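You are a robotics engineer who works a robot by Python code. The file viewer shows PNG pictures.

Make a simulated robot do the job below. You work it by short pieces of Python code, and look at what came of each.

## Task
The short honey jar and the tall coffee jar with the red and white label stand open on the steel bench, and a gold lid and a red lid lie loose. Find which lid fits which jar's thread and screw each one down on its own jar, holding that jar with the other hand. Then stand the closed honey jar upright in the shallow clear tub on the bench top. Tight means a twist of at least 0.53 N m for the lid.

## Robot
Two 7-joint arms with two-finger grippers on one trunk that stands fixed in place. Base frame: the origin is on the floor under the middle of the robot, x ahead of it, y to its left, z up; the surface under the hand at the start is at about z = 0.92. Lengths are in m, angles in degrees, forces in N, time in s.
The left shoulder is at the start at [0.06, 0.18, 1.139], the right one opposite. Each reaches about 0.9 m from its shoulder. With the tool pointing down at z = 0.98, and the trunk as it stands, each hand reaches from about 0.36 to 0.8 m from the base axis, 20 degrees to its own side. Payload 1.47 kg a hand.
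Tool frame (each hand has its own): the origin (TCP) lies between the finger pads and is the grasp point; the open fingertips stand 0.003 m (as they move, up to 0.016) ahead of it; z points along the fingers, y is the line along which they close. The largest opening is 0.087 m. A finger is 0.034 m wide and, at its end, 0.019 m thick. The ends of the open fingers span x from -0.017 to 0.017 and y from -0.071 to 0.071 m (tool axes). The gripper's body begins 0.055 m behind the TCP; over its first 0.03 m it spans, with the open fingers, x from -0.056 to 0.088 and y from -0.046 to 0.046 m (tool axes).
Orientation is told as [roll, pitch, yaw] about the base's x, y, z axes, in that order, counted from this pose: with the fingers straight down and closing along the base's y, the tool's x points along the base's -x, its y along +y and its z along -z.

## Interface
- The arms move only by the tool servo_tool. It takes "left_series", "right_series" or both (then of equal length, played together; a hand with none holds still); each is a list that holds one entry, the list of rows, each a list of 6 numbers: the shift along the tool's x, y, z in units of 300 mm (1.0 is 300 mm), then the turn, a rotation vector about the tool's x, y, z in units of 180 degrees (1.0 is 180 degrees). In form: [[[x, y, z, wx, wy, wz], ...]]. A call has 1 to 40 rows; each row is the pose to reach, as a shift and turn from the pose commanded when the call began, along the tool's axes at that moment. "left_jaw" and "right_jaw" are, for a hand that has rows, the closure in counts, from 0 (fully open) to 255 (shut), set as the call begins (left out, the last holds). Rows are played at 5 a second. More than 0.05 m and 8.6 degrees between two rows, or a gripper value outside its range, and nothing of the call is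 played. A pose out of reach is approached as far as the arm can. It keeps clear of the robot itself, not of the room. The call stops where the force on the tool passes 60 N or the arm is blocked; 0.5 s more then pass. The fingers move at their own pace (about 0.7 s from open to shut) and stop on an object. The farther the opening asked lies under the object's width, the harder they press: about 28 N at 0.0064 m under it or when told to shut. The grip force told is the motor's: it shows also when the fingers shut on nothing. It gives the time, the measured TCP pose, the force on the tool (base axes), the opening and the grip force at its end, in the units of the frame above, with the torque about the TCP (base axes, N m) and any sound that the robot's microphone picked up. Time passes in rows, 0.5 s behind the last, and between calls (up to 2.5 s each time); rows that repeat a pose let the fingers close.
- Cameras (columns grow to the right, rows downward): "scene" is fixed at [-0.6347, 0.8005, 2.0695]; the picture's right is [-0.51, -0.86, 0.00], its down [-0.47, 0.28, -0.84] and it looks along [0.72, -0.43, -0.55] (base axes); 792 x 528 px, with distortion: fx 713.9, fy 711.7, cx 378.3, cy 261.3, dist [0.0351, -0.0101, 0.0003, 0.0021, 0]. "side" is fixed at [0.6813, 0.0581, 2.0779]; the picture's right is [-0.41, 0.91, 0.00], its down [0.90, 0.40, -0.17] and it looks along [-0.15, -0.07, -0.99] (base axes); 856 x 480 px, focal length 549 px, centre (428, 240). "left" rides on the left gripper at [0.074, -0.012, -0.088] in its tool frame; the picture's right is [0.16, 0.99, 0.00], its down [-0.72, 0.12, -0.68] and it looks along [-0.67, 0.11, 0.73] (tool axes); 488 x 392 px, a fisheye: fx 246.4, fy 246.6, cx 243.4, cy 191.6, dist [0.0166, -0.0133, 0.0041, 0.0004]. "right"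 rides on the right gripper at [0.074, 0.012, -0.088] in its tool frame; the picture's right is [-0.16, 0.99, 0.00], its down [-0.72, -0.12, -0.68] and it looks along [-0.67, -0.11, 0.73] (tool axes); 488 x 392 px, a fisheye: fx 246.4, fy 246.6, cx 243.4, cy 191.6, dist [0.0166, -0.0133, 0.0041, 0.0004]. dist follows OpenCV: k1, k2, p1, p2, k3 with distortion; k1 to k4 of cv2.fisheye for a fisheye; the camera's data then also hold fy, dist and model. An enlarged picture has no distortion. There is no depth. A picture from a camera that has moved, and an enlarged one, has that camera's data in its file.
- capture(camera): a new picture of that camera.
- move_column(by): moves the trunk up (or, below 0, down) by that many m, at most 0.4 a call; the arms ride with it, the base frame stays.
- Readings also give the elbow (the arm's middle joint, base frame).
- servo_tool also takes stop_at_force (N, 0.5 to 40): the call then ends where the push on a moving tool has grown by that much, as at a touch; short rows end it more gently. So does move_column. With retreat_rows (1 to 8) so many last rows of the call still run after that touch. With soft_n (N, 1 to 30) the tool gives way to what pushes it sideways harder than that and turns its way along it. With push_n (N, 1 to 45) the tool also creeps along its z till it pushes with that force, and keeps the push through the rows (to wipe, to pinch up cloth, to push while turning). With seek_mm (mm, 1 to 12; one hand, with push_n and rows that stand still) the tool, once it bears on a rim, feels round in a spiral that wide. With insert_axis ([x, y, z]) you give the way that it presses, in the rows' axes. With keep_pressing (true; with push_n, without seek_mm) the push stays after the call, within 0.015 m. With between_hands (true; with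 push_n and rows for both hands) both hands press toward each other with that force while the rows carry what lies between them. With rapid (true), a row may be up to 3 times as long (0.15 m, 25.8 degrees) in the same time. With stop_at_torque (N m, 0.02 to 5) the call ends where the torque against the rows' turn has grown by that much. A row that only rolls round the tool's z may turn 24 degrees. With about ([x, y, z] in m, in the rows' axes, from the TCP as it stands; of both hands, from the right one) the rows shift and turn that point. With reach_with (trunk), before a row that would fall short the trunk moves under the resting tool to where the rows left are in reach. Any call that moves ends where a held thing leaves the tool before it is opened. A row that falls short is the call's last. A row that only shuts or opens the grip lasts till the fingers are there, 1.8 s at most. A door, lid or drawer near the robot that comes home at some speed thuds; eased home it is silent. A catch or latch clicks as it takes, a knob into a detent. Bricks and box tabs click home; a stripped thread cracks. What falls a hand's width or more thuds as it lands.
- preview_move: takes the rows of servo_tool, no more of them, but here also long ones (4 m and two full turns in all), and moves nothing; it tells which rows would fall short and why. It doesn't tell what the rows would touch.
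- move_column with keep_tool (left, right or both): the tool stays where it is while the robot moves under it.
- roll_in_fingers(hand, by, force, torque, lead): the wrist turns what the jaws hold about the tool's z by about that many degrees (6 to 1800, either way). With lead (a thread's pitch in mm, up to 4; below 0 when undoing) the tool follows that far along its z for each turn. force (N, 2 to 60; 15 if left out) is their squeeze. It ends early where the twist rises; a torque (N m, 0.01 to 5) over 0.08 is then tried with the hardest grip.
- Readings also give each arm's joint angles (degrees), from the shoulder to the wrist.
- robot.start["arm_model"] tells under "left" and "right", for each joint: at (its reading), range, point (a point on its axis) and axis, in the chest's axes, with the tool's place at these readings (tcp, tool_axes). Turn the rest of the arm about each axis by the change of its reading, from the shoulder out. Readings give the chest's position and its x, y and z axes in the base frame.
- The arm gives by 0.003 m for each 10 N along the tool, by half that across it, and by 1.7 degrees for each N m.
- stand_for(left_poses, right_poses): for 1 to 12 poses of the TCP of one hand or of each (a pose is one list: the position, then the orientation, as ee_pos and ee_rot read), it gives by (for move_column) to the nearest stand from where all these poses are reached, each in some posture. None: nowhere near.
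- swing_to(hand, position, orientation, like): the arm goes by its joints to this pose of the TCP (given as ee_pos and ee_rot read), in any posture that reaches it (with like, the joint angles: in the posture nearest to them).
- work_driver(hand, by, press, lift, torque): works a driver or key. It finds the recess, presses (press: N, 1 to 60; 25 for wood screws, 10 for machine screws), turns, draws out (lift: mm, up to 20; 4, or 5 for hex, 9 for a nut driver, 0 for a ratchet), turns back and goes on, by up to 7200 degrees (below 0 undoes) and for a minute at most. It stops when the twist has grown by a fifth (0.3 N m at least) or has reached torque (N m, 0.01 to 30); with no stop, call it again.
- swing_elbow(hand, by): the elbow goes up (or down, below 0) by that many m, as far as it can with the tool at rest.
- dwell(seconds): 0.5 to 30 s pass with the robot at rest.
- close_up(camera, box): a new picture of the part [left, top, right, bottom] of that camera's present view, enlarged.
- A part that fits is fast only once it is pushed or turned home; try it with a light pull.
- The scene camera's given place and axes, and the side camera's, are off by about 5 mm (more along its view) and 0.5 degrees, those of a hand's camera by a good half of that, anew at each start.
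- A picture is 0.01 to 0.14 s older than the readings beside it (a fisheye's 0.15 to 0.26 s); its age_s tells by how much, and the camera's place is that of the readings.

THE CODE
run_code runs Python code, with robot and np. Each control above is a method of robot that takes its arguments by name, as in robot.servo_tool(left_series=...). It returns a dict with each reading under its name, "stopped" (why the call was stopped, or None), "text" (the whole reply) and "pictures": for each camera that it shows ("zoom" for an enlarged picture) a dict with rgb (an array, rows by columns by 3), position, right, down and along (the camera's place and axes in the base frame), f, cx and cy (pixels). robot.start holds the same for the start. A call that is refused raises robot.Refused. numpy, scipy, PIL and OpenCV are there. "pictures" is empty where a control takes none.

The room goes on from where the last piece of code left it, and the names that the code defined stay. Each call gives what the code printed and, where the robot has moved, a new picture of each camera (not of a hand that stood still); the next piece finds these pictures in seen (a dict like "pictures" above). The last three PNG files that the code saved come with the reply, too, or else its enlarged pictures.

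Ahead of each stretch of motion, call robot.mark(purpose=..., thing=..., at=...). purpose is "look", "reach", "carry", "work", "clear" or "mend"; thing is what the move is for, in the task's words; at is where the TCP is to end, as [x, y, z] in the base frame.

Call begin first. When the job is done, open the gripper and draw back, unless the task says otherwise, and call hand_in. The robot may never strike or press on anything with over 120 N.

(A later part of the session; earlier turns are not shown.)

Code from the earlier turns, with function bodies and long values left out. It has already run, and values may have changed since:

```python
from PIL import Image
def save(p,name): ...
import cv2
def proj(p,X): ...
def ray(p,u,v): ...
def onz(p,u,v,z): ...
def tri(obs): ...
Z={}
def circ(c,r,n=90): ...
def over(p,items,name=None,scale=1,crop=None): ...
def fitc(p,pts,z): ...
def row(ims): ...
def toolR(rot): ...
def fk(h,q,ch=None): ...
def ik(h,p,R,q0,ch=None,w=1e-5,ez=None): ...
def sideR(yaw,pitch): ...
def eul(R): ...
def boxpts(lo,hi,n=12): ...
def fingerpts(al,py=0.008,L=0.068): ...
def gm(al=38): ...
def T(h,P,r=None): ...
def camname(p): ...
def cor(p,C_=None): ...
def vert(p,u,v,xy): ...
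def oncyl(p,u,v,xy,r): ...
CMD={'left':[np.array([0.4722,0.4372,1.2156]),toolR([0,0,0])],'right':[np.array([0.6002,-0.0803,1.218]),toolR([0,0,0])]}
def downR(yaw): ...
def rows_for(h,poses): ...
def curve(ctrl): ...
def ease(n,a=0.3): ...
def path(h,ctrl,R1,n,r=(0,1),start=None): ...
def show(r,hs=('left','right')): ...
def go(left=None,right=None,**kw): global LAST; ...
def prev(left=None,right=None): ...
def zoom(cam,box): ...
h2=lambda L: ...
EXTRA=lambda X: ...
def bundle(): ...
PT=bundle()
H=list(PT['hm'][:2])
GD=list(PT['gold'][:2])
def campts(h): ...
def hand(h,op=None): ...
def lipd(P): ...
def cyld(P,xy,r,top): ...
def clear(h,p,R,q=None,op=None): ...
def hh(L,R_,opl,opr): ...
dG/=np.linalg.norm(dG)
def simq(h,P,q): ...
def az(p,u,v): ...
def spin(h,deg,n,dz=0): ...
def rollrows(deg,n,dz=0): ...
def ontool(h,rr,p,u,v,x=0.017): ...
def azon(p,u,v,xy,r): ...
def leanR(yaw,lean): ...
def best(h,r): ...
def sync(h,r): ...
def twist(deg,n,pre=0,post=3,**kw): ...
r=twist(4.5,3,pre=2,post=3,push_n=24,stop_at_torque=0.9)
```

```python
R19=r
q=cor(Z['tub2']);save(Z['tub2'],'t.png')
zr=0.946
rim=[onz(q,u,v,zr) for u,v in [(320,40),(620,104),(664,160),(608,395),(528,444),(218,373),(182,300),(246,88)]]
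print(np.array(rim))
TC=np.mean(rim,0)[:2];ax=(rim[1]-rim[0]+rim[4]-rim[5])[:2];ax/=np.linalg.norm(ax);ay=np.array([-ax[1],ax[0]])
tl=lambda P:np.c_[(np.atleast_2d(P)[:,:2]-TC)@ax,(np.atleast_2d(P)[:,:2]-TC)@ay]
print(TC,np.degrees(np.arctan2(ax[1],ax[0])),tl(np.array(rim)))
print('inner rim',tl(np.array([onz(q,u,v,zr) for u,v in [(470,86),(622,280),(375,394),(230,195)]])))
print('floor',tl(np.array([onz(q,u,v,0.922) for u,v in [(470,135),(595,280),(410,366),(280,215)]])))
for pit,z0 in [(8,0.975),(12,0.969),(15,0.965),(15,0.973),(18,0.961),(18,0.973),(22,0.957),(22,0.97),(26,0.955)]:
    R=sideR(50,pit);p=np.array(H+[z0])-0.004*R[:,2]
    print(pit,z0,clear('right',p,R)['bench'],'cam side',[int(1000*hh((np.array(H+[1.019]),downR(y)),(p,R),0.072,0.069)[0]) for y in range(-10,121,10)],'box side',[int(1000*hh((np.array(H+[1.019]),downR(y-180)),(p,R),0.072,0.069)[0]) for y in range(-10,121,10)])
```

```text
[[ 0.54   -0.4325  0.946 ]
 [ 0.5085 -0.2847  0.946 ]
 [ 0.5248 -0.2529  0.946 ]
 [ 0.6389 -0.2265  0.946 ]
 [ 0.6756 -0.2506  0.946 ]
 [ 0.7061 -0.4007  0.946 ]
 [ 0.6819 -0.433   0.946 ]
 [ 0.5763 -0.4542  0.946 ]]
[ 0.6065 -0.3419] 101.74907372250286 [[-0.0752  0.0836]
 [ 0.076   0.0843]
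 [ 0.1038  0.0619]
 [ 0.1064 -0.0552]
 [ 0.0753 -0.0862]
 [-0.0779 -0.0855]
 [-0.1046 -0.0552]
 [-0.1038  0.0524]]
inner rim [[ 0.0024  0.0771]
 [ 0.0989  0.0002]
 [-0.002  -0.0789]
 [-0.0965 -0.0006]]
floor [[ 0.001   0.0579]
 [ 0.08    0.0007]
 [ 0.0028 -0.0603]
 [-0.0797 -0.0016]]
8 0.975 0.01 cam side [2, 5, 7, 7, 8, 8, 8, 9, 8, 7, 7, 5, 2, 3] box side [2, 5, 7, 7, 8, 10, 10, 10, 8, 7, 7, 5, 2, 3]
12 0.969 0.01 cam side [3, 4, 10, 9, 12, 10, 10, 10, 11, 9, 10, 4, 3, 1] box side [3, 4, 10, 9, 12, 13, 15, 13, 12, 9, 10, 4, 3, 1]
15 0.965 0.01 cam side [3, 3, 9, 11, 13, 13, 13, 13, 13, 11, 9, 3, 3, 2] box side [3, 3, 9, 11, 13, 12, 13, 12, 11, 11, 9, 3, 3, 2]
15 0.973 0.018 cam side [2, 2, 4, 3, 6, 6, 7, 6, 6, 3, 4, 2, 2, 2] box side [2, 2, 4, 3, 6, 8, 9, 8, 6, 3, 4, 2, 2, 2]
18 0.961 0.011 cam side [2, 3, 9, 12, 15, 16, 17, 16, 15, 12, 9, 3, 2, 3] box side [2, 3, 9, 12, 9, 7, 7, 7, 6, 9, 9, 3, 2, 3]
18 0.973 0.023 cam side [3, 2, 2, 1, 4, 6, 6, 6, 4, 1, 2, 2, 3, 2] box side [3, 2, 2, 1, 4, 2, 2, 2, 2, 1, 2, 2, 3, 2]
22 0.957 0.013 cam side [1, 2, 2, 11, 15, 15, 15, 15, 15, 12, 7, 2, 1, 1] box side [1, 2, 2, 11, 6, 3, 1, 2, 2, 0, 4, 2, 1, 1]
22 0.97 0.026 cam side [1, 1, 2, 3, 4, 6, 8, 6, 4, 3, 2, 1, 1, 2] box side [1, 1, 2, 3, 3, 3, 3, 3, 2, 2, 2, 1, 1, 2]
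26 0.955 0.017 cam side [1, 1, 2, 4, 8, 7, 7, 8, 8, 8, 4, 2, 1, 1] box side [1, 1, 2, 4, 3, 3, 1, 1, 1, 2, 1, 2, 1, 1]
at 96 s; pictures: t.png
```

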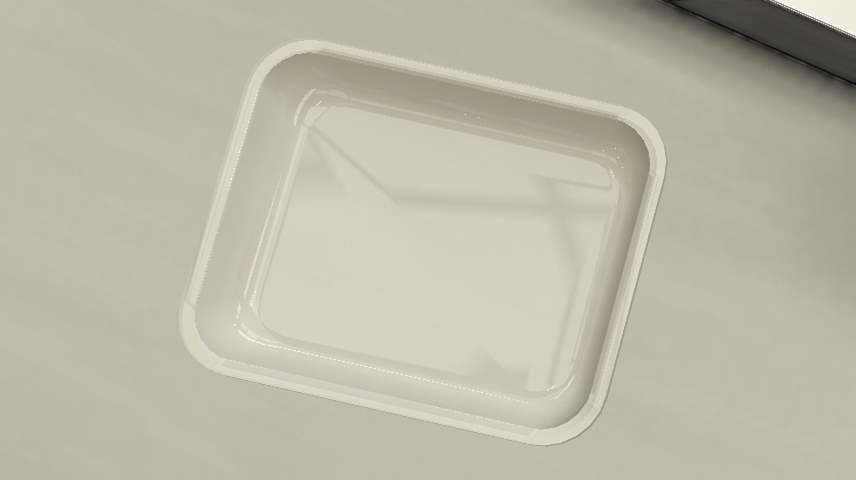

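```python
C=[0.6835,0.3722]
sync('left',R19);sync('right',R19);print(CMD['left'][0],CMD['right'][0])
# commanded poses differ from measured ones by the give under load
CMD['left']=[CMD['left'][0]-[0.0004,0.0001,0.0072],downR(52.6)]
CMD['right']=[CMD['right'][0]+[0.0004,0.0004,0],sideR(49,9.8)]
RH=sideR(50,18);pHn=np.array(H+[0.959])-0.003*RH[:,2]
pr0=CMD['right'][0];pl0=CMD['left'][0]
preH=pHn-0.022*dG+[0,0,0.022]
NR=22
PR=[tuple(CMD['right'])]*3+path('right',[pr0-0.035*dG+[0,0,0.02],[0.645,0.30,1.085],[0.645,0.145,1.085],preH],RH,NR,r=(0.05,0.7))
pl1=pl0+[0,0,0.009];RGd=downR(45);preG=np.array(GD+[0.985])
PL=[(pl1,downR(54))]*3+path('left',[pl1+[0,0,0.05],[0.60,0.345,1.15],GD+[1.10],preG],RGd,NR,start=(pl1,downR(54)))
qs=simq('right',PR,R19['right_joint angles'])
for a,b,q in list(zip(PL,PR,qs))[2:]:
    cl=clear('left',*a);print(a[0],cl['coffee'],cl['lip'],'|',b[0],np.round(q),clear('right',*b,q),hh(a,b,None,None)[0])
print(clear('right',pHn,RH,simq('right',[(pHn,RH)],qs[-1])[0]),clear('left',np.array(GD+[0.935]),RGd),hh((np.array(GD+[0.935]),RGd),(pHn,RH),None,None))
```

```text
[0.6828 0.3728 1.0734] [0.6826 0.3719 0.9775]
[0.6824 0.3727 1.0752] 0.013 0.18 | [0.683  0.3723 0.9775] [-15.  95.  44.  54. -15. -21. 126.] {'bench': 0.014, 'lip': 0.111, 'honey': 0.059, 'coffee': 0.002, 'gold': 0.02, 'arm-lip': 0.013, 'arm-honey': 0.04} 0.058
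[0.6824 0.3727 1.0774] 0.015 0.181 | [0.6816 0.3705 0.9788] [-15.  95.  43.  55. -14. -21. 126.] {'bench': 0.016, 'lip': 0.109, 'honey': 0.059, 'coffee': 0.003, 'gold': 0.02, 'arm-lip': 0.014, 'arm-honey': 0.04} 0.06
[0.6822 0.3727 1.0824] 0.018 0.183 | [0.6784 0.3667 0.982 ] [-14.  94.  43.  58. -14. -22. 126.] {'bench': 0.019, 'lip': 0.106, 'honey': 0.058, 'coffee': 0.007, 'gold': 0.021, 'arm-lip': 0.017, 'arm-honey': 0.042} 0.062
[0.6814 0.3724 1.0901] 0.02 0.186 | [0.6739 0.3608 0.9873] [-13.  92.  42.  61. -12. -24. 125.] {'bench': 0.024, 'lip': 0.101, 'honey': 0.058, 'coffee': 0.011, 'gold': 0.023, 'arm-lip': 0.022, 'arm-honey': 0.044} 0.064
[0.6792 0.3716 1.1003] 0.023 0.189 | [0.6685 0.3532 0.9953] [-13.  89.  41.  65. -10. -25. 125.] {'bench': 0.033, 'lip': 0.096, 'honey': 0.057, 'coffee': 0.015, 'gold': 0.028, 'arm-lip': 0.028, 'arm-honey': 0.047} 0.067
[0.6742 0.37   1.1123] 0.03 0.192 | [0.6628 0.3441 1.0066] [-12.  86.  40.  69.  -8. -26. 124.] {'bench': 0.045, 'lip': 0.092, 'honey': 0.056, 'coffee': 0.019, 'gold': 0.037, 'arm-lip': 0.036, 'arm-honey': 0.052} 0.068
[0.6647 0.3668 1.1246] 0.038 0.192 | [0.6574 0.334  1.0214] [-11.  83.  39.  73.  -5. -27. 124.] {'bench': 0.06, 'lip': 0.09, 'honey': 0.052, 'coffee': 0.023, 'gold': 0.053, 'arm-lip': 0.046, 'arm-honey': 0.06} 0.066
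[0.65   0.3618 1.1343] 0.047 0.186 | [0.653  0.3235 1.0398] [-11.  79.  38.  77.  -2. -27. 123.] {'bench': 0.08, 'lip': 0.093, 'honey': 0.045, 'coffee': 0.029, 'gold': 0.073, 'arm-lip': 0.057, 'arm-honey': 0.071} 0.056
[0.633  0.3561 1.1397] 0.052 0.177 | [0.6499 0.3108 1.0577] [-11.  75.  38.  80.   1. -26. 123.] {'bench': 0.099, 'lip': 0.1, 'honey': 0.045, 'coffee': 0.038, 'gold': 0.095, 'arm-lip': 0.07, 'arm-honey': 0.084} 0.045
[0.6153 0.3501 1.1417] 0.056 0.167 | [0.6475 0.2931 1.0708] [ -9.  71.  37.  84.   3. -26. 123.] {'bench': 0.113, 'lip': 0.107, 'honey': 0.047, 'coffee': 0.05, 'gold': 0.116, 'arm-lip': 0.081, 'arm-honey': 0.096} 0.047
[0.5978 0.344  1.1384] 0.058 0.154 | [0.6461 0.2725 1.079 ] [ -7.  68.  37.  87.   3. -25. 123.] {'bench': 0.123, 'lip': 0.113, 'honey': 0.048, 'coffee': 0.064, 'gold': 0.127, 'arm-lip': 0.089, 'arm-honey': 0.106} 0.043
[0.583  0.3387 1.1283] 0.058 0.137 | [0.6453 0.2508 1.0833] [ -5.  65.  38.  90.   3. -24. 123.] {'bench': 0.128, 'lip': 0.117, 'honey': 0.048, 'coffee': 0.079, 'gold': 0.133, 'arm-lip': 0.095, 'arm-honey': 0.116} 0.026
[0.5735 0.3352 1.1126] 0.057 0.119 | [0.645  0.2286 1.0849] [ -2.  63.  38.  93.   2. -23. 124.] {'bench': 0.131, 'lip': 0.119, 'honey': 0.05, 'coffee': 0.096, 'gold': 0.139, 'arm-lip': 0.099, 'arm-honey': 0.126} 0.013
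[0.5683 0.3333 1.0946] 0.057 0.101 | [0.6452 0.2064 1.0837] [  0.  62.  39.  95.   1. -22. 124.] {'bench': 0.131, 'lip': 0.119, 'honey': 0.049, 'coffee': 0.113, 'gold': 0.146, 'arm-lip': 0.101, 'arm-honey': 0.135} 0.022
[0.5651 0.3321 1.0761] 0.059 0.085 | [0.6465 0.1855 1.0768] [  3.  61.  39.  97.  -0. -21. 124.] {'bench': 0.125, 'lip': 0.118, 'honey': 0.042, 'coffee': 0.129, 'gold': 0.15, 'arm-lip': 0.098, 'arm-honey': 0.14} 0.038
[0.563  0.3313 1.0574] 0.055 0.072 | [0.6492 0.1687 1.0626] [  7.  62.  40.  98.  -3. -21. 124.] {'bench': 0.111, 'lip': 0.112, 'honey': 0.028, 'coffee': 0.138, 'gold': 0.149, 'arm-lip': 0.088, 'arm-honey': 0.14} 0.053
[0.5617 0.3308 1.0391] 0.047 0.061 | [0.6526 0.1585 1.044 ] [  9.  64.  41.  98.  -6. -21. 124.] {'bench': 0.092, 'lip': 0.104, 'honey': 0.019, 'coffee': 0.143, 'gold': 0.144, 'arm-lip': 0.076, 'arm-honey': 0.136} 0.063
[0.5609 0.3306 1.0233] 0.042 0.052 | [0.6559 0.1539 1.0263] [ 11.  67.  41.  97.  -8. -22. 123.] {'bench': 0.075, 'lip': 0.099, 'honey': 0.02, 'coffee': 0.145, 'gold': 0.137, 'arm-lip': 0.066, 'arm-honey': 0.13} 0.067
[0.5606 0.3304 1.0102] 0.042 0.048 | [0.6587 0.1521 1.0112] [ 12.  69.  42.  97. -10. -22. 123.] {'bench': 0.06, 'lip': 0.096, 'honey': 0.021, 'coffee': 0.146, 'gold': 0.132, 'arm-lip': 0.059, 'arm-honey': 0.124} 0.068
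[0.5604 0.3303 0.9998] 0.041 0.046 | [0.661  0.1517 0.9991] [ 12.  71.  42.  96. -11. -22. 123.] {'bench': 0.047, 'lip': 0.095, 'honey': 0.021, 'coffee': 0.145, 'gold': 0.127, 'arm-lip': 0.052, 'arm-honey': 0.12} 0.069
[0.5603 0.3303 0.9922] 0.037 0.047 | [0.6626 0.1519 0.9902] [ 12.  72.  42.  95. -12. -22. 123.] {'bench': 0.039, 'lip': 0.095, 'honey': 0.022, 'coffee': 0.144, 'gold': 0.124, 'arm-lip': 0.048, 'arm-honey': 0.117} 0.069
[0.5603 0.3303 0.9872] 0.035 0.047 | [0.6637 0.1522 0.9845] [ 13.  73.  42.  94. -13. -22. 122.] {'bench': 0.033, 'lip': 0.096, 'honey': 0.022, 'coffee': 0.144, 'gold': 0.122, 'arm-lip': 0.045, 'arm-honey': 0.115} 0.068
[0.5603 0.3303 0.985 ] 0.034 0.047 | [0.6642 0.1524 0.9819] [ 13.  73.  42.  94. -13. -22. 122.] {'bench': 0.03, 'lip': 0.096, 'honey': 0.022, 'coffee': 0.143, 'gold': 0.122, 'arm-lip': 0.044, 'arm-honey': 0.114} 0.068
{'bench': 0.008, 'lip': 0.11, 'honey': 0.008, 'coffee': 0.123, 'gold': 0.106, 'arm-lip': 0.037, 'arm-honey': 0.091} {'bench': 0.012, 'lip': 0.047, 'honey': 0.087, 'coffee': 0.033, 'gold': 0.022} (0.059, 'fing', 'fing')
at 96 s; pictures: none, as the robot has not moved
```

```python
PR2=PR[3:]+[PR[-1]]*3
PL2=[(pl1,downR(54))]*3+path('left',[pl1+[0,0,0.035]],downR(54),5,start=(pl1,downR(54)))
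PL2+=path('left',[pl1+[-0.01,0,0.055],[0.60,0.345,1.135],GD+[1.09],preG],RGd,17,start=PL2[-1])
m=min(hh(a,b,None,None) for a,b in zip(PL2,PR2));m2=min(clear('left',*a)['coffee'] for a in PL2[8:]);print(len(PL2),len(PR2),m,m2)
if m[0]>0.03 and m2>0.02:
    robot.mark(purpose='clear',thing='coffee jar',at=[float(v) for v in pl1])
    r=go(left=[(pl1,downR(54))]*2,right=[tuple(CMD['right'])]*2,right_jaw=0)
    print(best('left',r),best('right',r))
    CMD['left']=[best('left',r),toolR(r['left_ee_rot'])];sync('right',r)
    if r['right_opening']>0.08:
        robot.mark(purpose='reach',thing='gold lid and honey jar',at=GD+[0.935])
        r=go(left=PL2,right=PR2,left_jaw=0,right_jaw=0);R20=r
        print(best('left',r),best('right',r))
        Z['l20']=zoom('left',[170,50,300,175]);Z['r20']=zoom('right',[110,20,370,280]);Z['c20']=zoom('scene',[225,280,370,395])
        over(cor(Z['l20']),[circ(PT['gold'],0.0283),circ(GD+[0.92],0.029),PT['gold']],'a.png',2)
        over(cor(Z['r20']),[circ(PT['hm'],0.0262),circ(H+[0.98],0.035)],'b.png',1)
        save(Z['c20'],'c.png')
```

```text
25 25 (0.047, 'cam', 'cam') 0.032
stopped None t 97.9
left ee_pos=[0.6823, 0.3719, 1.0747] ee_rot=[-0.4, -0.6, 54.0] wrist_force=[-1.0, 1.1, 10.6] moment=[0.12, -0.04, 0.08] opening=0.0649 grip_force=24.3 joint angles=[5.9, 49.6, -15.0, 51.5, -8.3, 74.0, 40.7] elbow=[0.3561, 0.2902, 1.3204]
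right ee_pos=[0.6838, 0.3731, 0.9771] ee_rot=[-1.9, 80.2, -132.7] wrist_force=[-0.3, 0.0, -0.6] moment=[0.0, 0.03, -0.01] opening=0.0872 grip_force=0.2 joint angles=[-15.0, 95.7, 44.4, 53.2, -15.5, -19.7, 126.7] elbow=[0.4023, -0.0433, 1.118]
["left joints allow a turn about the tool's z of: [230.0, -150.0]", "right joints allow a turn about the tool's z of: [130.0, -360.0]", 'chest position: [0.029, 0.0011, 1.1378]']
[0.6825 0.3727 1.0744] [0.6839 0.3736 0.9767]
stopped None t 104.4
left ee_pos=[0.5614, 0.33, 0.979] ee_rot=[0.3, 0.2, 45.1] wrist_force=[-0.3, 0.3, -0.2] moment=[0.03, -0.02, 0.0] opening=0.0864 grip_force=0.0 joint angles=[2.8, 36.3, -16.3, 95.9, -14.0, 44.5, 39.3] elbow=[0.3047, 0.2948, 1.3868]
right ee_pos=[0.6648, 0.1515, 0.982] ee_rot=[0.4, 72.0, -129.5] wrist_force=[0.3, -0.6, 0.0] moment=[-0.01, 0.03, -0.06] opening=0.0872 grip_force=0.1 joint angles=[13.1, 73.0, 42.3, 94.3, -12.9, -21.4, 121.7] elbow=[0.4142, -0.2623, 1.1939]
["left joints allow a turn about the tool's z of: [240.0, -190.0]", "right joints allow a turn about the tool's z of: [160.0, -360.0]", 'chest position: [0.0299, -0.0012, 1.1372]']
[0.5612 0.3294 0.9782] [0.6645 0.1508 0.982 ]
at 104 s; pictures: scene, right, left, side, a.png, b.png, c.png
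```

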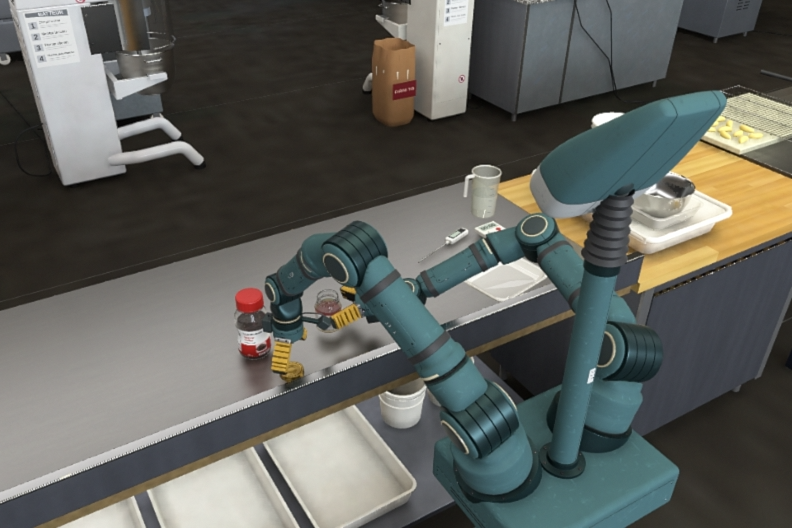

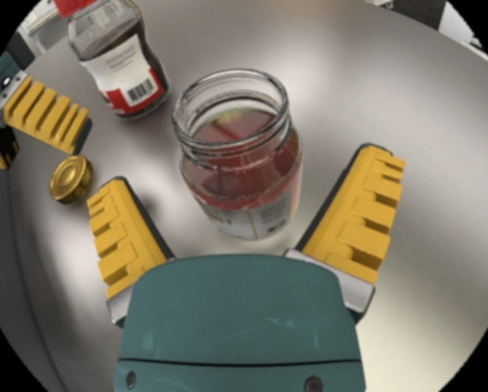

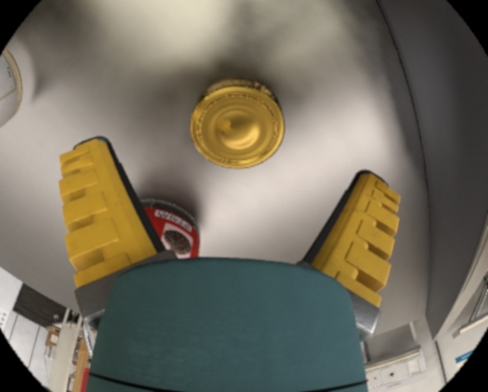

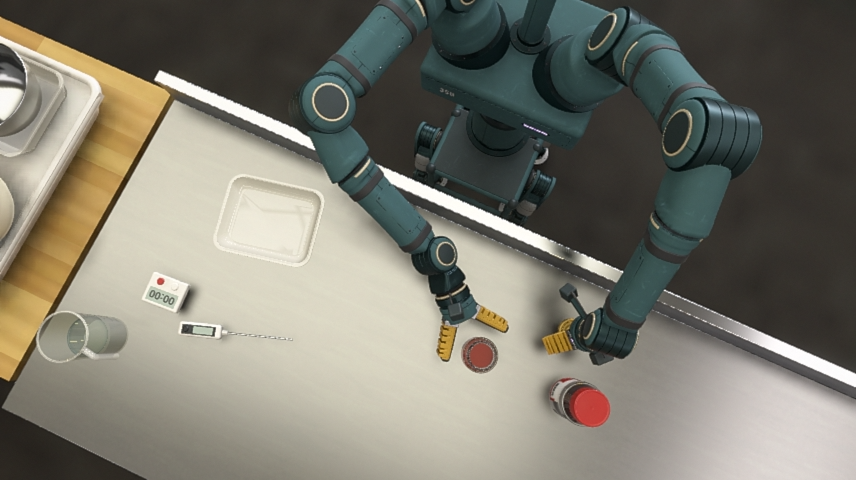

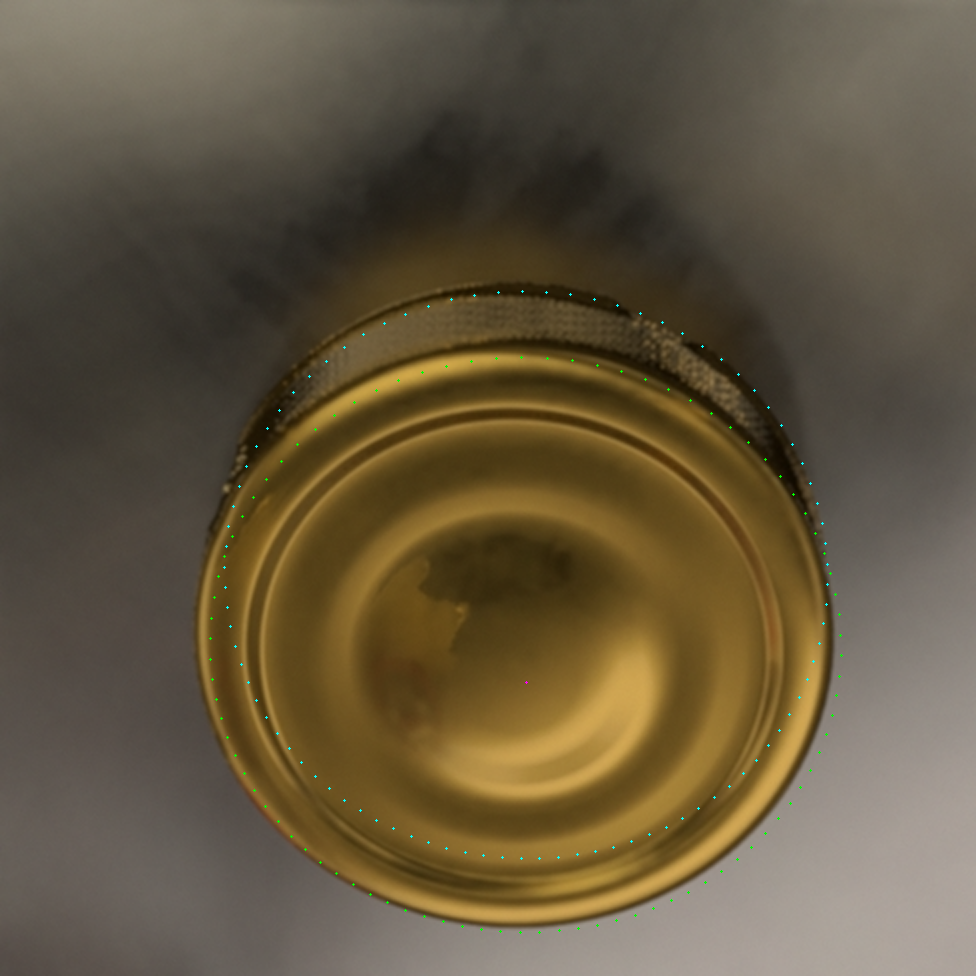

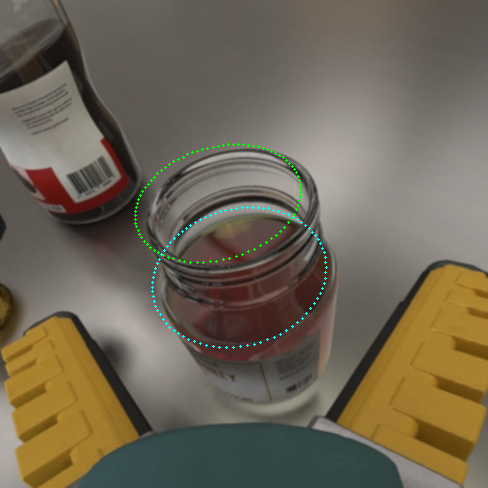

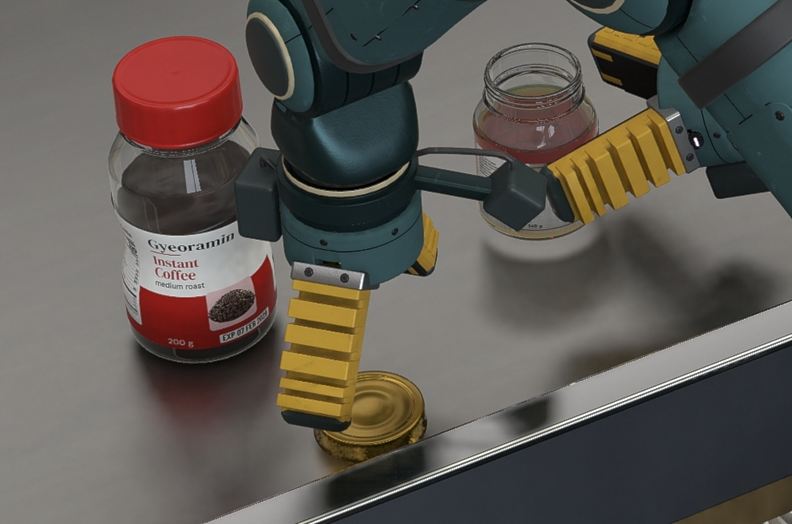

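```python
def elev(p,u,v,D):
    d=ray(cor(p),u,v);return D*d[2]/np.hypot(d[0],d[1])
print('lid top, tip, bottom',[round(elev(Z['r10'],u,v,0.076),4) for u,v in [(139,78),(190,205),(222,235)]],[round(elev(Z['r10'],u,v,0.076),4) for u,v in [(394,17),(405,160),(386,195)]])
sync('left',R20);sync('right',R20)
pGd=np.array([0.5601,0.3299,0.9358])
robot.mark(purpose='reach',thing='gold lid and honey jar',at=[float(v) for v in pGd])
r=go(left=path('left',[pGd],RGd,6),right=path('right',[pHn-0.01*dG+[0,0,0.003],pHn],RH,6))
print(best('left',r),best('right',r),pHn)
if not r['stopped']:
    el=pGd-best('left',r);er=pHn-best('right',r);print(el,er)
    r=go(left=[(pGd+0.6*el,RGd)]*3,right=[(pHn+0.6*er,RH)]*3,left_jaw=255,right_jaw=255)
R21=r;print(best('left',r),best('right',r))
Z['l21']=zoom('left',[110,110,370,290]);Z['c21']=zoom('scene',[245,290,377,390]);Z['s21']=zoom('side',[420,290,562,385])
```

```text
lid top, tip, bottom [np.float64(0.0123), np.float64(-0.0077), np.float64(-0.0171)] [np.float64(0.0118), np.float64(-0.0097), np.float64(-0.0177)]
stopped None t 106.0
left ee_pos=[0.5583, 0.3295, 0.9364] ee_rot=[-0.2, 0.2, 44.5] wrist_force=[0.9, -0.7, -0.6] moment=[-0.01, -0.01, -0.02] opening=0.0868 grip_force=0.0 joint angles=[4.7, 40.1, -16.0, 96.9, -13.8, 39.0, 38.4] elbow=[0.3175, 0.2969, 1.366]
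right ee_pos=[0.6778, 0.1709, 0.9613] ee_rot=[0.0, 72.1, -130.3] wrist_force=[0.4, -0.1, 0.5] moment=[-0.01, 0.02, 0.01] opening=0.0872 grip_force=0.0 joint angles=[10.9, 77.7, 42.1, 88.2, -13.6, -20.6, 121.1] elbow=[0.4195, -0.2374, 1.1686]
["left joints allow a turn about the tool's z of: [240.0, -190.0]", "right joints allow a turn about the tool's z of: [160.0, -360.0]", 'chest position: [0.0299, -0.0012, 1.1372]']
[0.5586 0.329  0.9362] [0.6784 0.17   0.9612] [0.6783 0.1692 0.9599]
[ 0.0015  0.0009 -0.0004] [-0.0001 -0.0007 -0.0013]
stopped None t 107.3
left ee_pos=[0.5606, 0.331, 0.9371] ee_rot=[-0.2, 0.2, 44.5] wrist_force=[0.1, -1.0, 2.0] moment=[0.0, 0.02, -0.01] opening=0.0516 grip_force=27.0 joint angles=[4.9, 40.3, -15.9, 96.5, -13.7, 39.2, 38.2] elbow=[0.3197, 0.299, 1.3664]
right ee_pos=[0.6786, 0.1703, 0.9599] ee_rot=[0.4, 72.0, -130.0] wrist_force=[0.2, 0.0, 0.8] moment=[-0.05, -0.06, -0.02] opening=0.0692 grip_force=24.0 joint angles=[11.0, 77.8, 42.1, 88.3, -13.6, -20.6, 120.9] elbow=[0.4222, -0.238, 1.1659]
["left joints allow a turn about the tool's z of: [240.0, -190.0]", "right joints allow a turn about the tool's z of: [160.0, -360.0]", 'chest position: [0.0299, -0.0012, 1.1372]']
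[0.5604 0.3302 0.9363] [0.6784 0.1696 0.9598]
at 107 s; pictures: scene, right, left, side, 129_zoom.png, 130_zoom.png, 131_zoom.png
```

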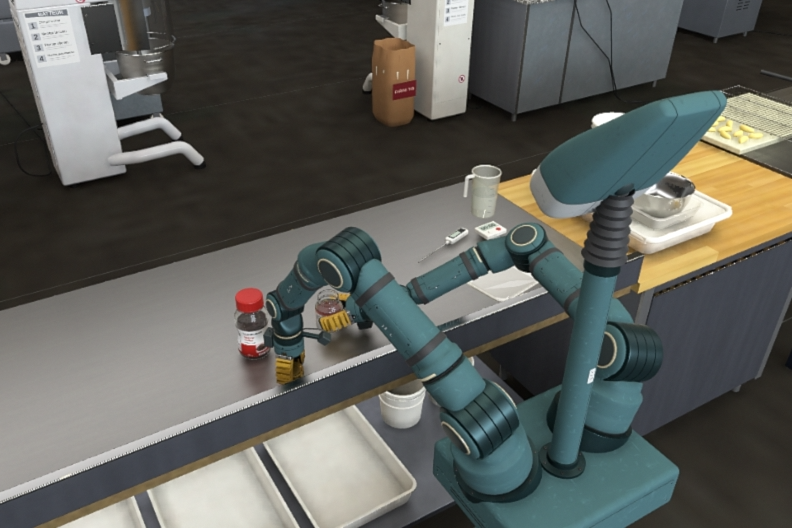

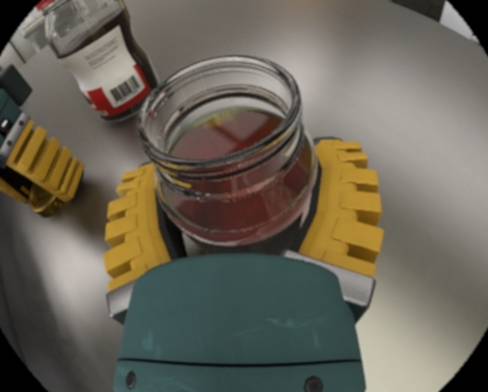

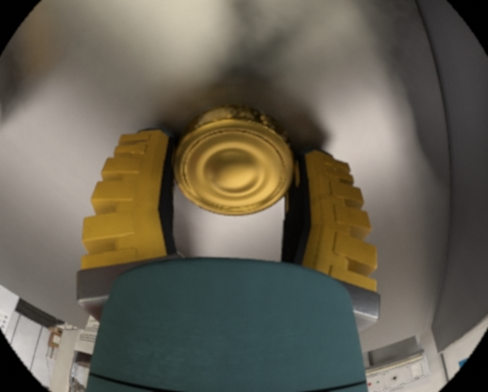

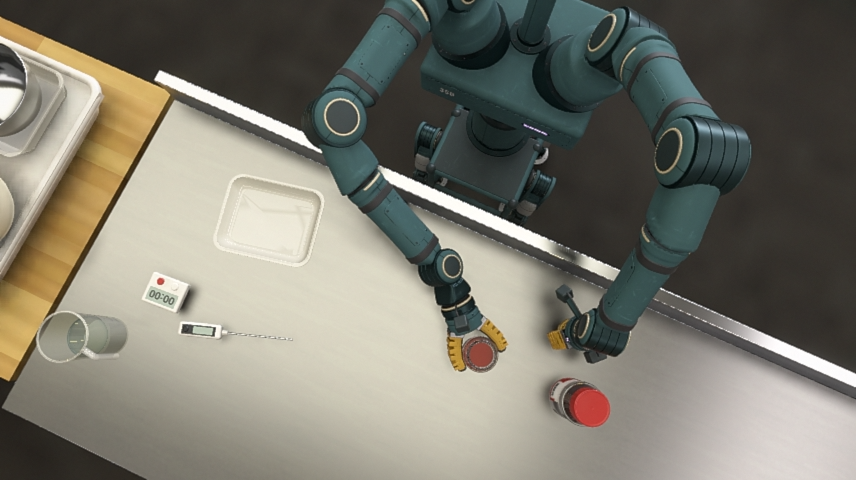

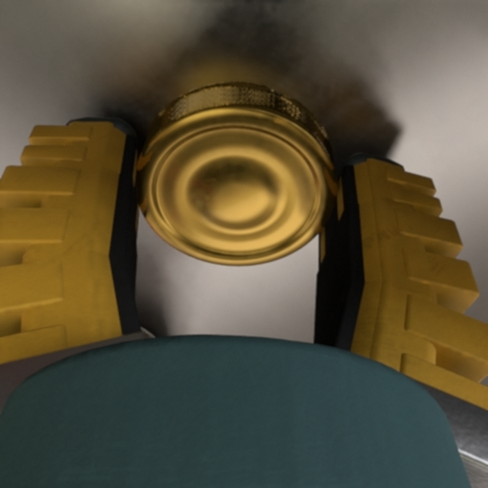

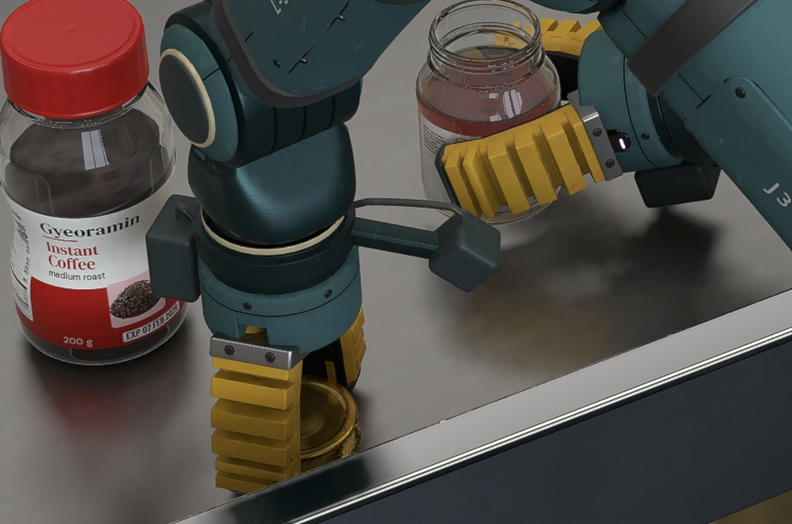

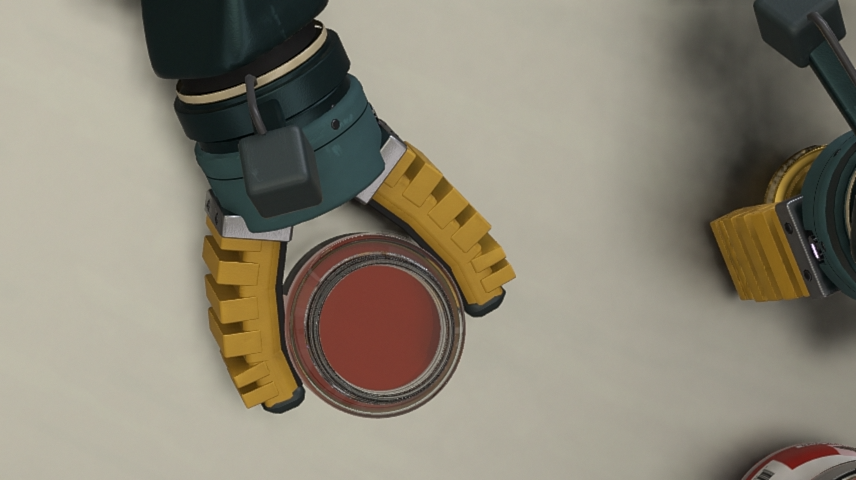

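```python
c,e=fitc(cor(Z['s21']),[(312,329),(454,329),(383,258),(383,400)],1.0155);print(c,e)
c2,e=fitc(cor(Z['l21']),[(137,180),(333,185),(235,104),(238,266)],0.9335);print(c2,e)
H2=np.array(H)
sync('left',R21);sync('right',R21);p0=CMD['left'][0]
PL=path('left',[p0+[0,0,0.10],[0.61,0.26,1.075],list(H2)+[1.075],list(H2)+[1.038]],downR(92),17,r=(0.25,0.9))
m=min(hh(a,CMD['right'],0.06,0.069) for a in PL);m2=min(clear('left',*a,op=0.06)['coffee'] for a in PL);print(m,m2,[clear('left',*a,op=0.06)['honey'] for a in PL])
if m[0]>0.012 and m2>0.02:
    robot.mark(purpose='carry',thing='gold lid',at=list(H2)+[1.022])
    r=go(left=PL);R22=r;print(best('left',r))
    Z['l22']=zoom('left',[110,60,370,290]);Z['c22']=zoom('scene',[265,255,397,345]);Z['r22']=zoom('right',[90,0,360,220]);Z['s22']=zoom('side',[420,300,562,395])
    Image.fromarray(cv2.resize(row([Z['l22']['rgb'],Z['r22']['rgb']]).astype(np.uint8),None,fx=2,fy=2,interpolation=cv2.INTER_CUBIC)).save('a.png');save(Z['c22'],'b.png');save(Z['s22'],'c.png')
```

```text
[0.6789 0.1702 0.0263] [ 0.3  0.3 -0.3 -0.3]
[0.5604 0.331  0.0286] [-0.5 -0.5  0.6  0.4]
(0.019, 'fing', 'body') 0.032 [0.11, 0.109, 0.109, 0.107, 0.103, 0.095, 0.084, 0.066, 0.051, 0.043, 0.043, 0.043, 0.038, 0.029, 0.018, 0.01, 0.006]
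stopped None t 111.0
left ee_pos=[0.6799, 0.1711, 1.0365] ee_rot=[0.0, 0.0, 92.3] wrist_force=[-0.7, -0.3, -0.7] moment=[0.0, 0.04, -0.01] opening=0.0519 grip_force=26.5 joint angles=[-15.8, 52.7, -23.5, 66.3, -1.7, 63.8, 94.1] elbow=[0.3613, 0.1796, 1.3402]
right ee_pos=[0.6786, 0.1703, 0.9599] ee_rot=[0.3, 72.0, -130.1] wrist_force=[-0.5, -0.5, -0.1] moment=[-0.06, -0.1, 0.01] opening=0.0695 grip_force=23.7 joint angles=[11.0, 77.8, 42.1, 88.3, -13.6, -20.6, 120.9] elbow=[0.4222, -0.238, 1.1659]
["left joints allow a turn about the tool's z of: [290.0, -100.0]", 'chest position: [0.0299, -0.0012, 1.1372]']
[0.6802 0.1706 1.0361]
at 111 s; pictures: scene, left, side, a.png, b.png, c.png
```

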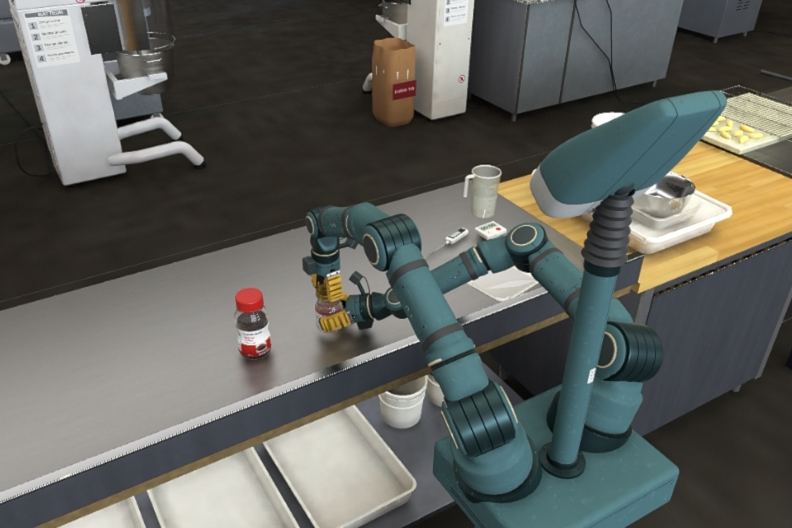

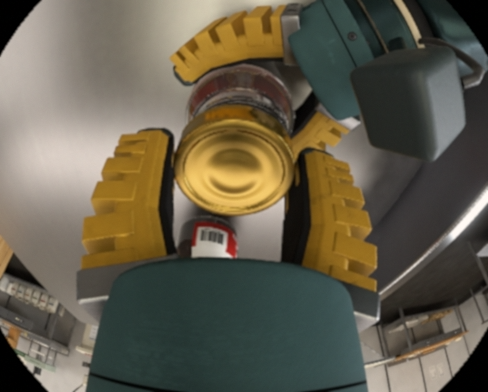

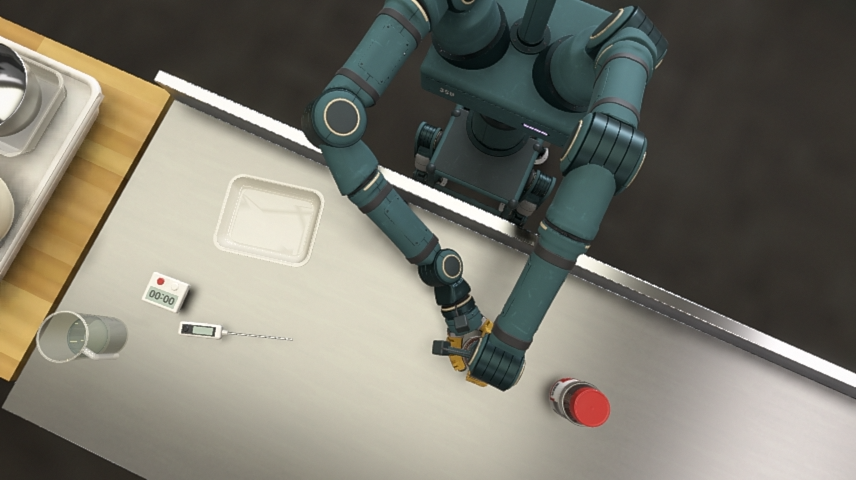

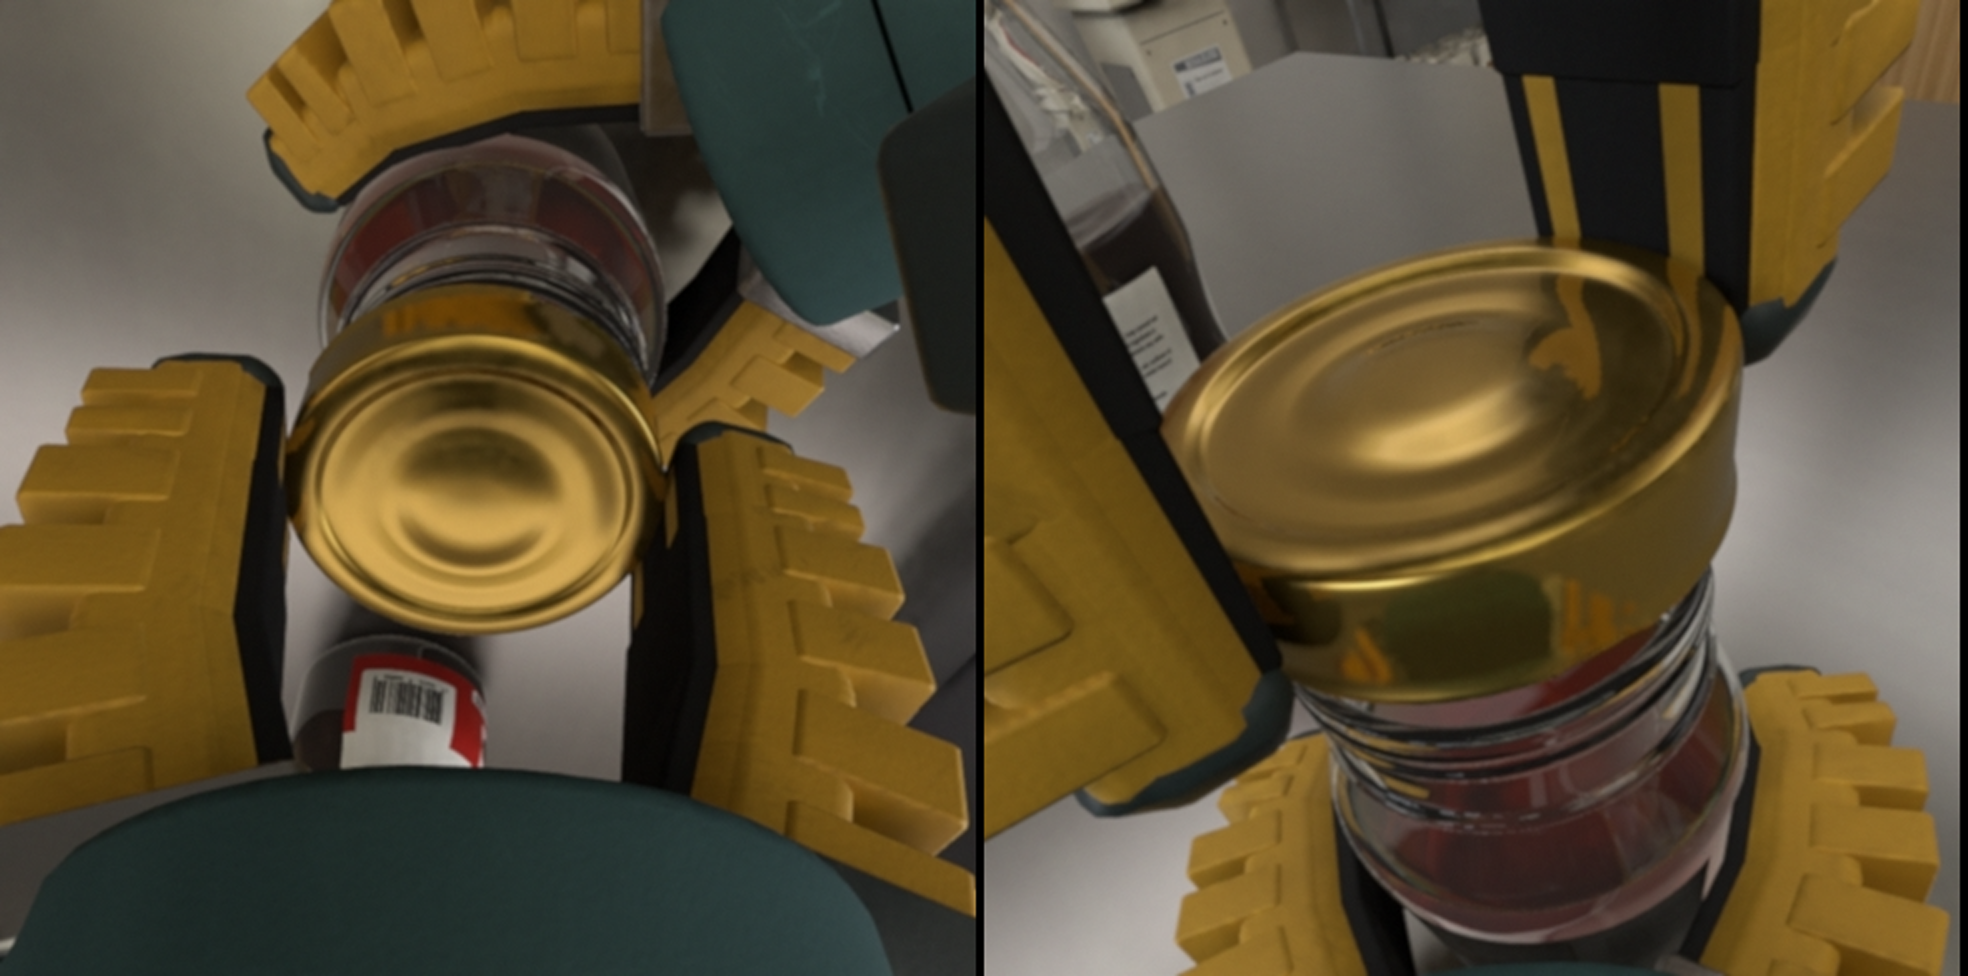

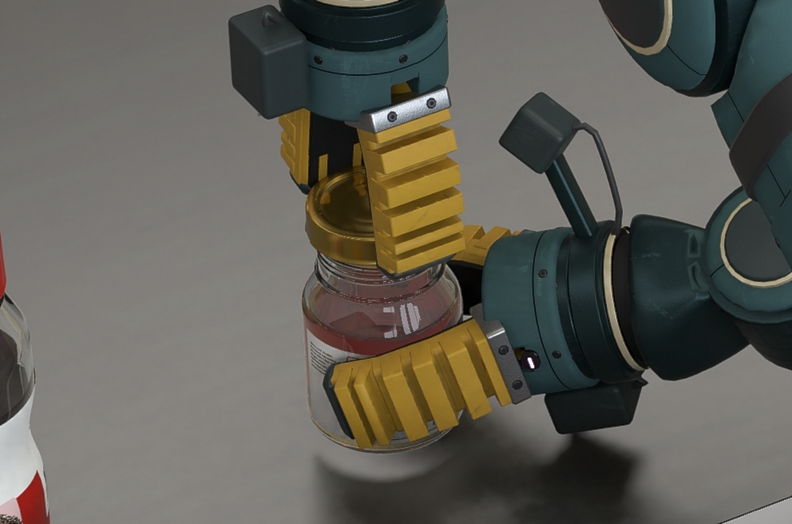

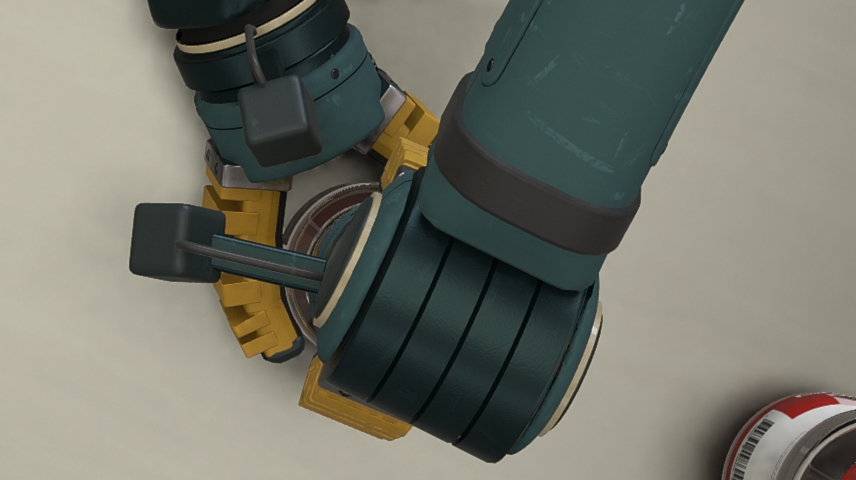

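```python
def mid(p,a,b,rr):
    a1,a2=az(p,*a),az(p,*b);D=rr/np.sin(np.radians(a1-a2)/2);return (a1+a2)/2,D
print('L lid',mid(Z['l22'],(142,243),(333,247),0.0285),'shoulder',mid(Z['l22'],(159,158),(332,160),0.035),'bead',mid(Z['l22'],(168,168),(324,182),0.0285))
o=492
print('R lid',mid(Z['r22'],(581-o,218),(872-o,172),0.0285),'shoulder',mid(Z['r22'],(666-o,395),(874-o,355),0.035),'neck',mid(Z['r22'],(648-o,347),(857-o,290),0.027))
lid=np.array([0.6803,0.171])
over(cor(Z['c22']),[circ(list(lid)+[1.0335],0.0283),circ(list(lid)+[1.0205],0.0288),circ([0.6789,0.1702,1.0],0.0285),circ([0.6789,0.1702,0.982],0.035),circ(H+[0.926],0.034)],'a.png',4,(280,150,490,470));
```

```text
L lid (np.float64(98.88464829320176), np.float64(-0.07420234041904752)) shoulder (np.float64(100.44165026411005), np.float64(-0.07574912996407766)) bead (np.float64(100.05880948536355), np.float64(-0.07085696234685268))
R lid (np.float64(58.991346802999225), np.float64(0.07165755772717637)) shoulder (np.float64(60.36560821311279), np.float64(0.0686186914390428)) neck (np.float64(61.48559200658535), np.float64(0.0631930208626691))
at 111 s; pictures: a.png
```

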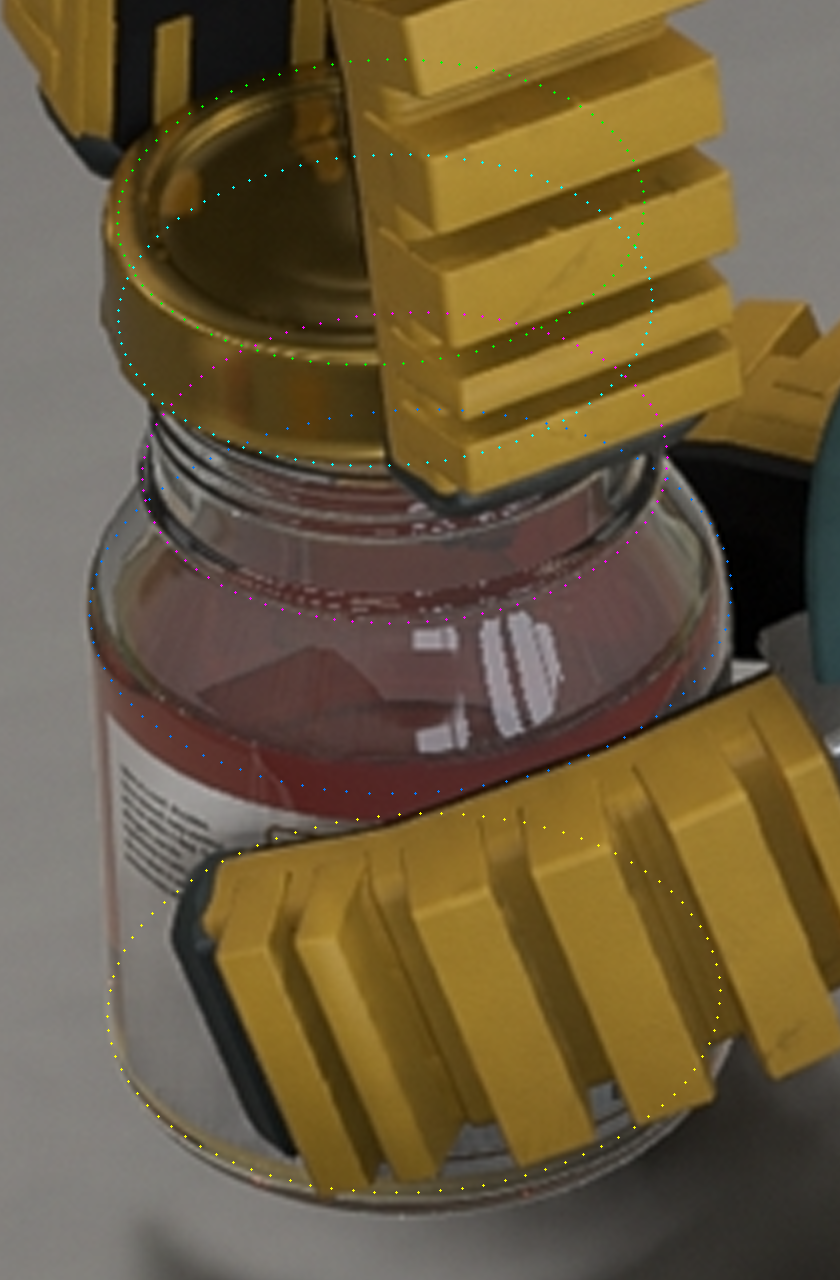

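```python
sync('left',R22)
p0=CMD['left'][0]+[-0.0019,-0.0012,0];R0=CMD['left'][1]
r=go(left=[(p0,R0)]+[(p0-[0,0,0.0016*i],R0) for i in range(1,13)],stop_at_force=6);R23=r
print(best('left',r))
Z['c23']=zoom('scene',[265,255,397,345]);Z['r23']=zoom('right',[90,0,360,220]);Z['l23']=zoom('left',[110,60,370,290])
```

```text
stopped stopped in row 8 (left hand): the force on the tool changed by as much as was asked; the commanded pose now lies on the row's line, as far along as the tool got t 113.2
left ee_pos=[0.6789, 0.1714, 1.0328] ee_rot=[-0.1, 0.3, 92.4] wrist_force=[-0.5, 0.2, 0.4] moment=[0.0, 0.02, -0.03] opening=0.0519 grip_force=26.8 joint angles=[-15.7, 52.7, -23.4, 67.1, -1.5, 62.8, 93.9] elbow=[0.3634, 0.181, 1.3423]
right ee_pos=[0.6787, 0.1703, 0.9599] ee_rot=[0.2, 72.0, -130.2] wrist_force=[0.0, -0.6, -0.1] moment=[-0.06, -0.08, 0.05] opening=0.0695 grip_force=24.0 joint angles=[11.0, 77.8, 42.1, 88.3, -13.5, -20.6, 120.9] elbow=[0.4222, -0.238, 1.1659]
["left joints allow a turn about the tool's z of: [290.0, -100.0]", 'chest position: [0.03, -0.0012, 1.1372]', "stopped in row 8 (left hand): the force on the tool changed by as much as was asked; the commanded pose now lies on the row's line, as far along as the tool got"]
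[0.6792 0.1705 1.0318]
at 113 s; pictures: scene, left, side, 140_zoom.png, 141_zoom.png, 142_zoom.png
```

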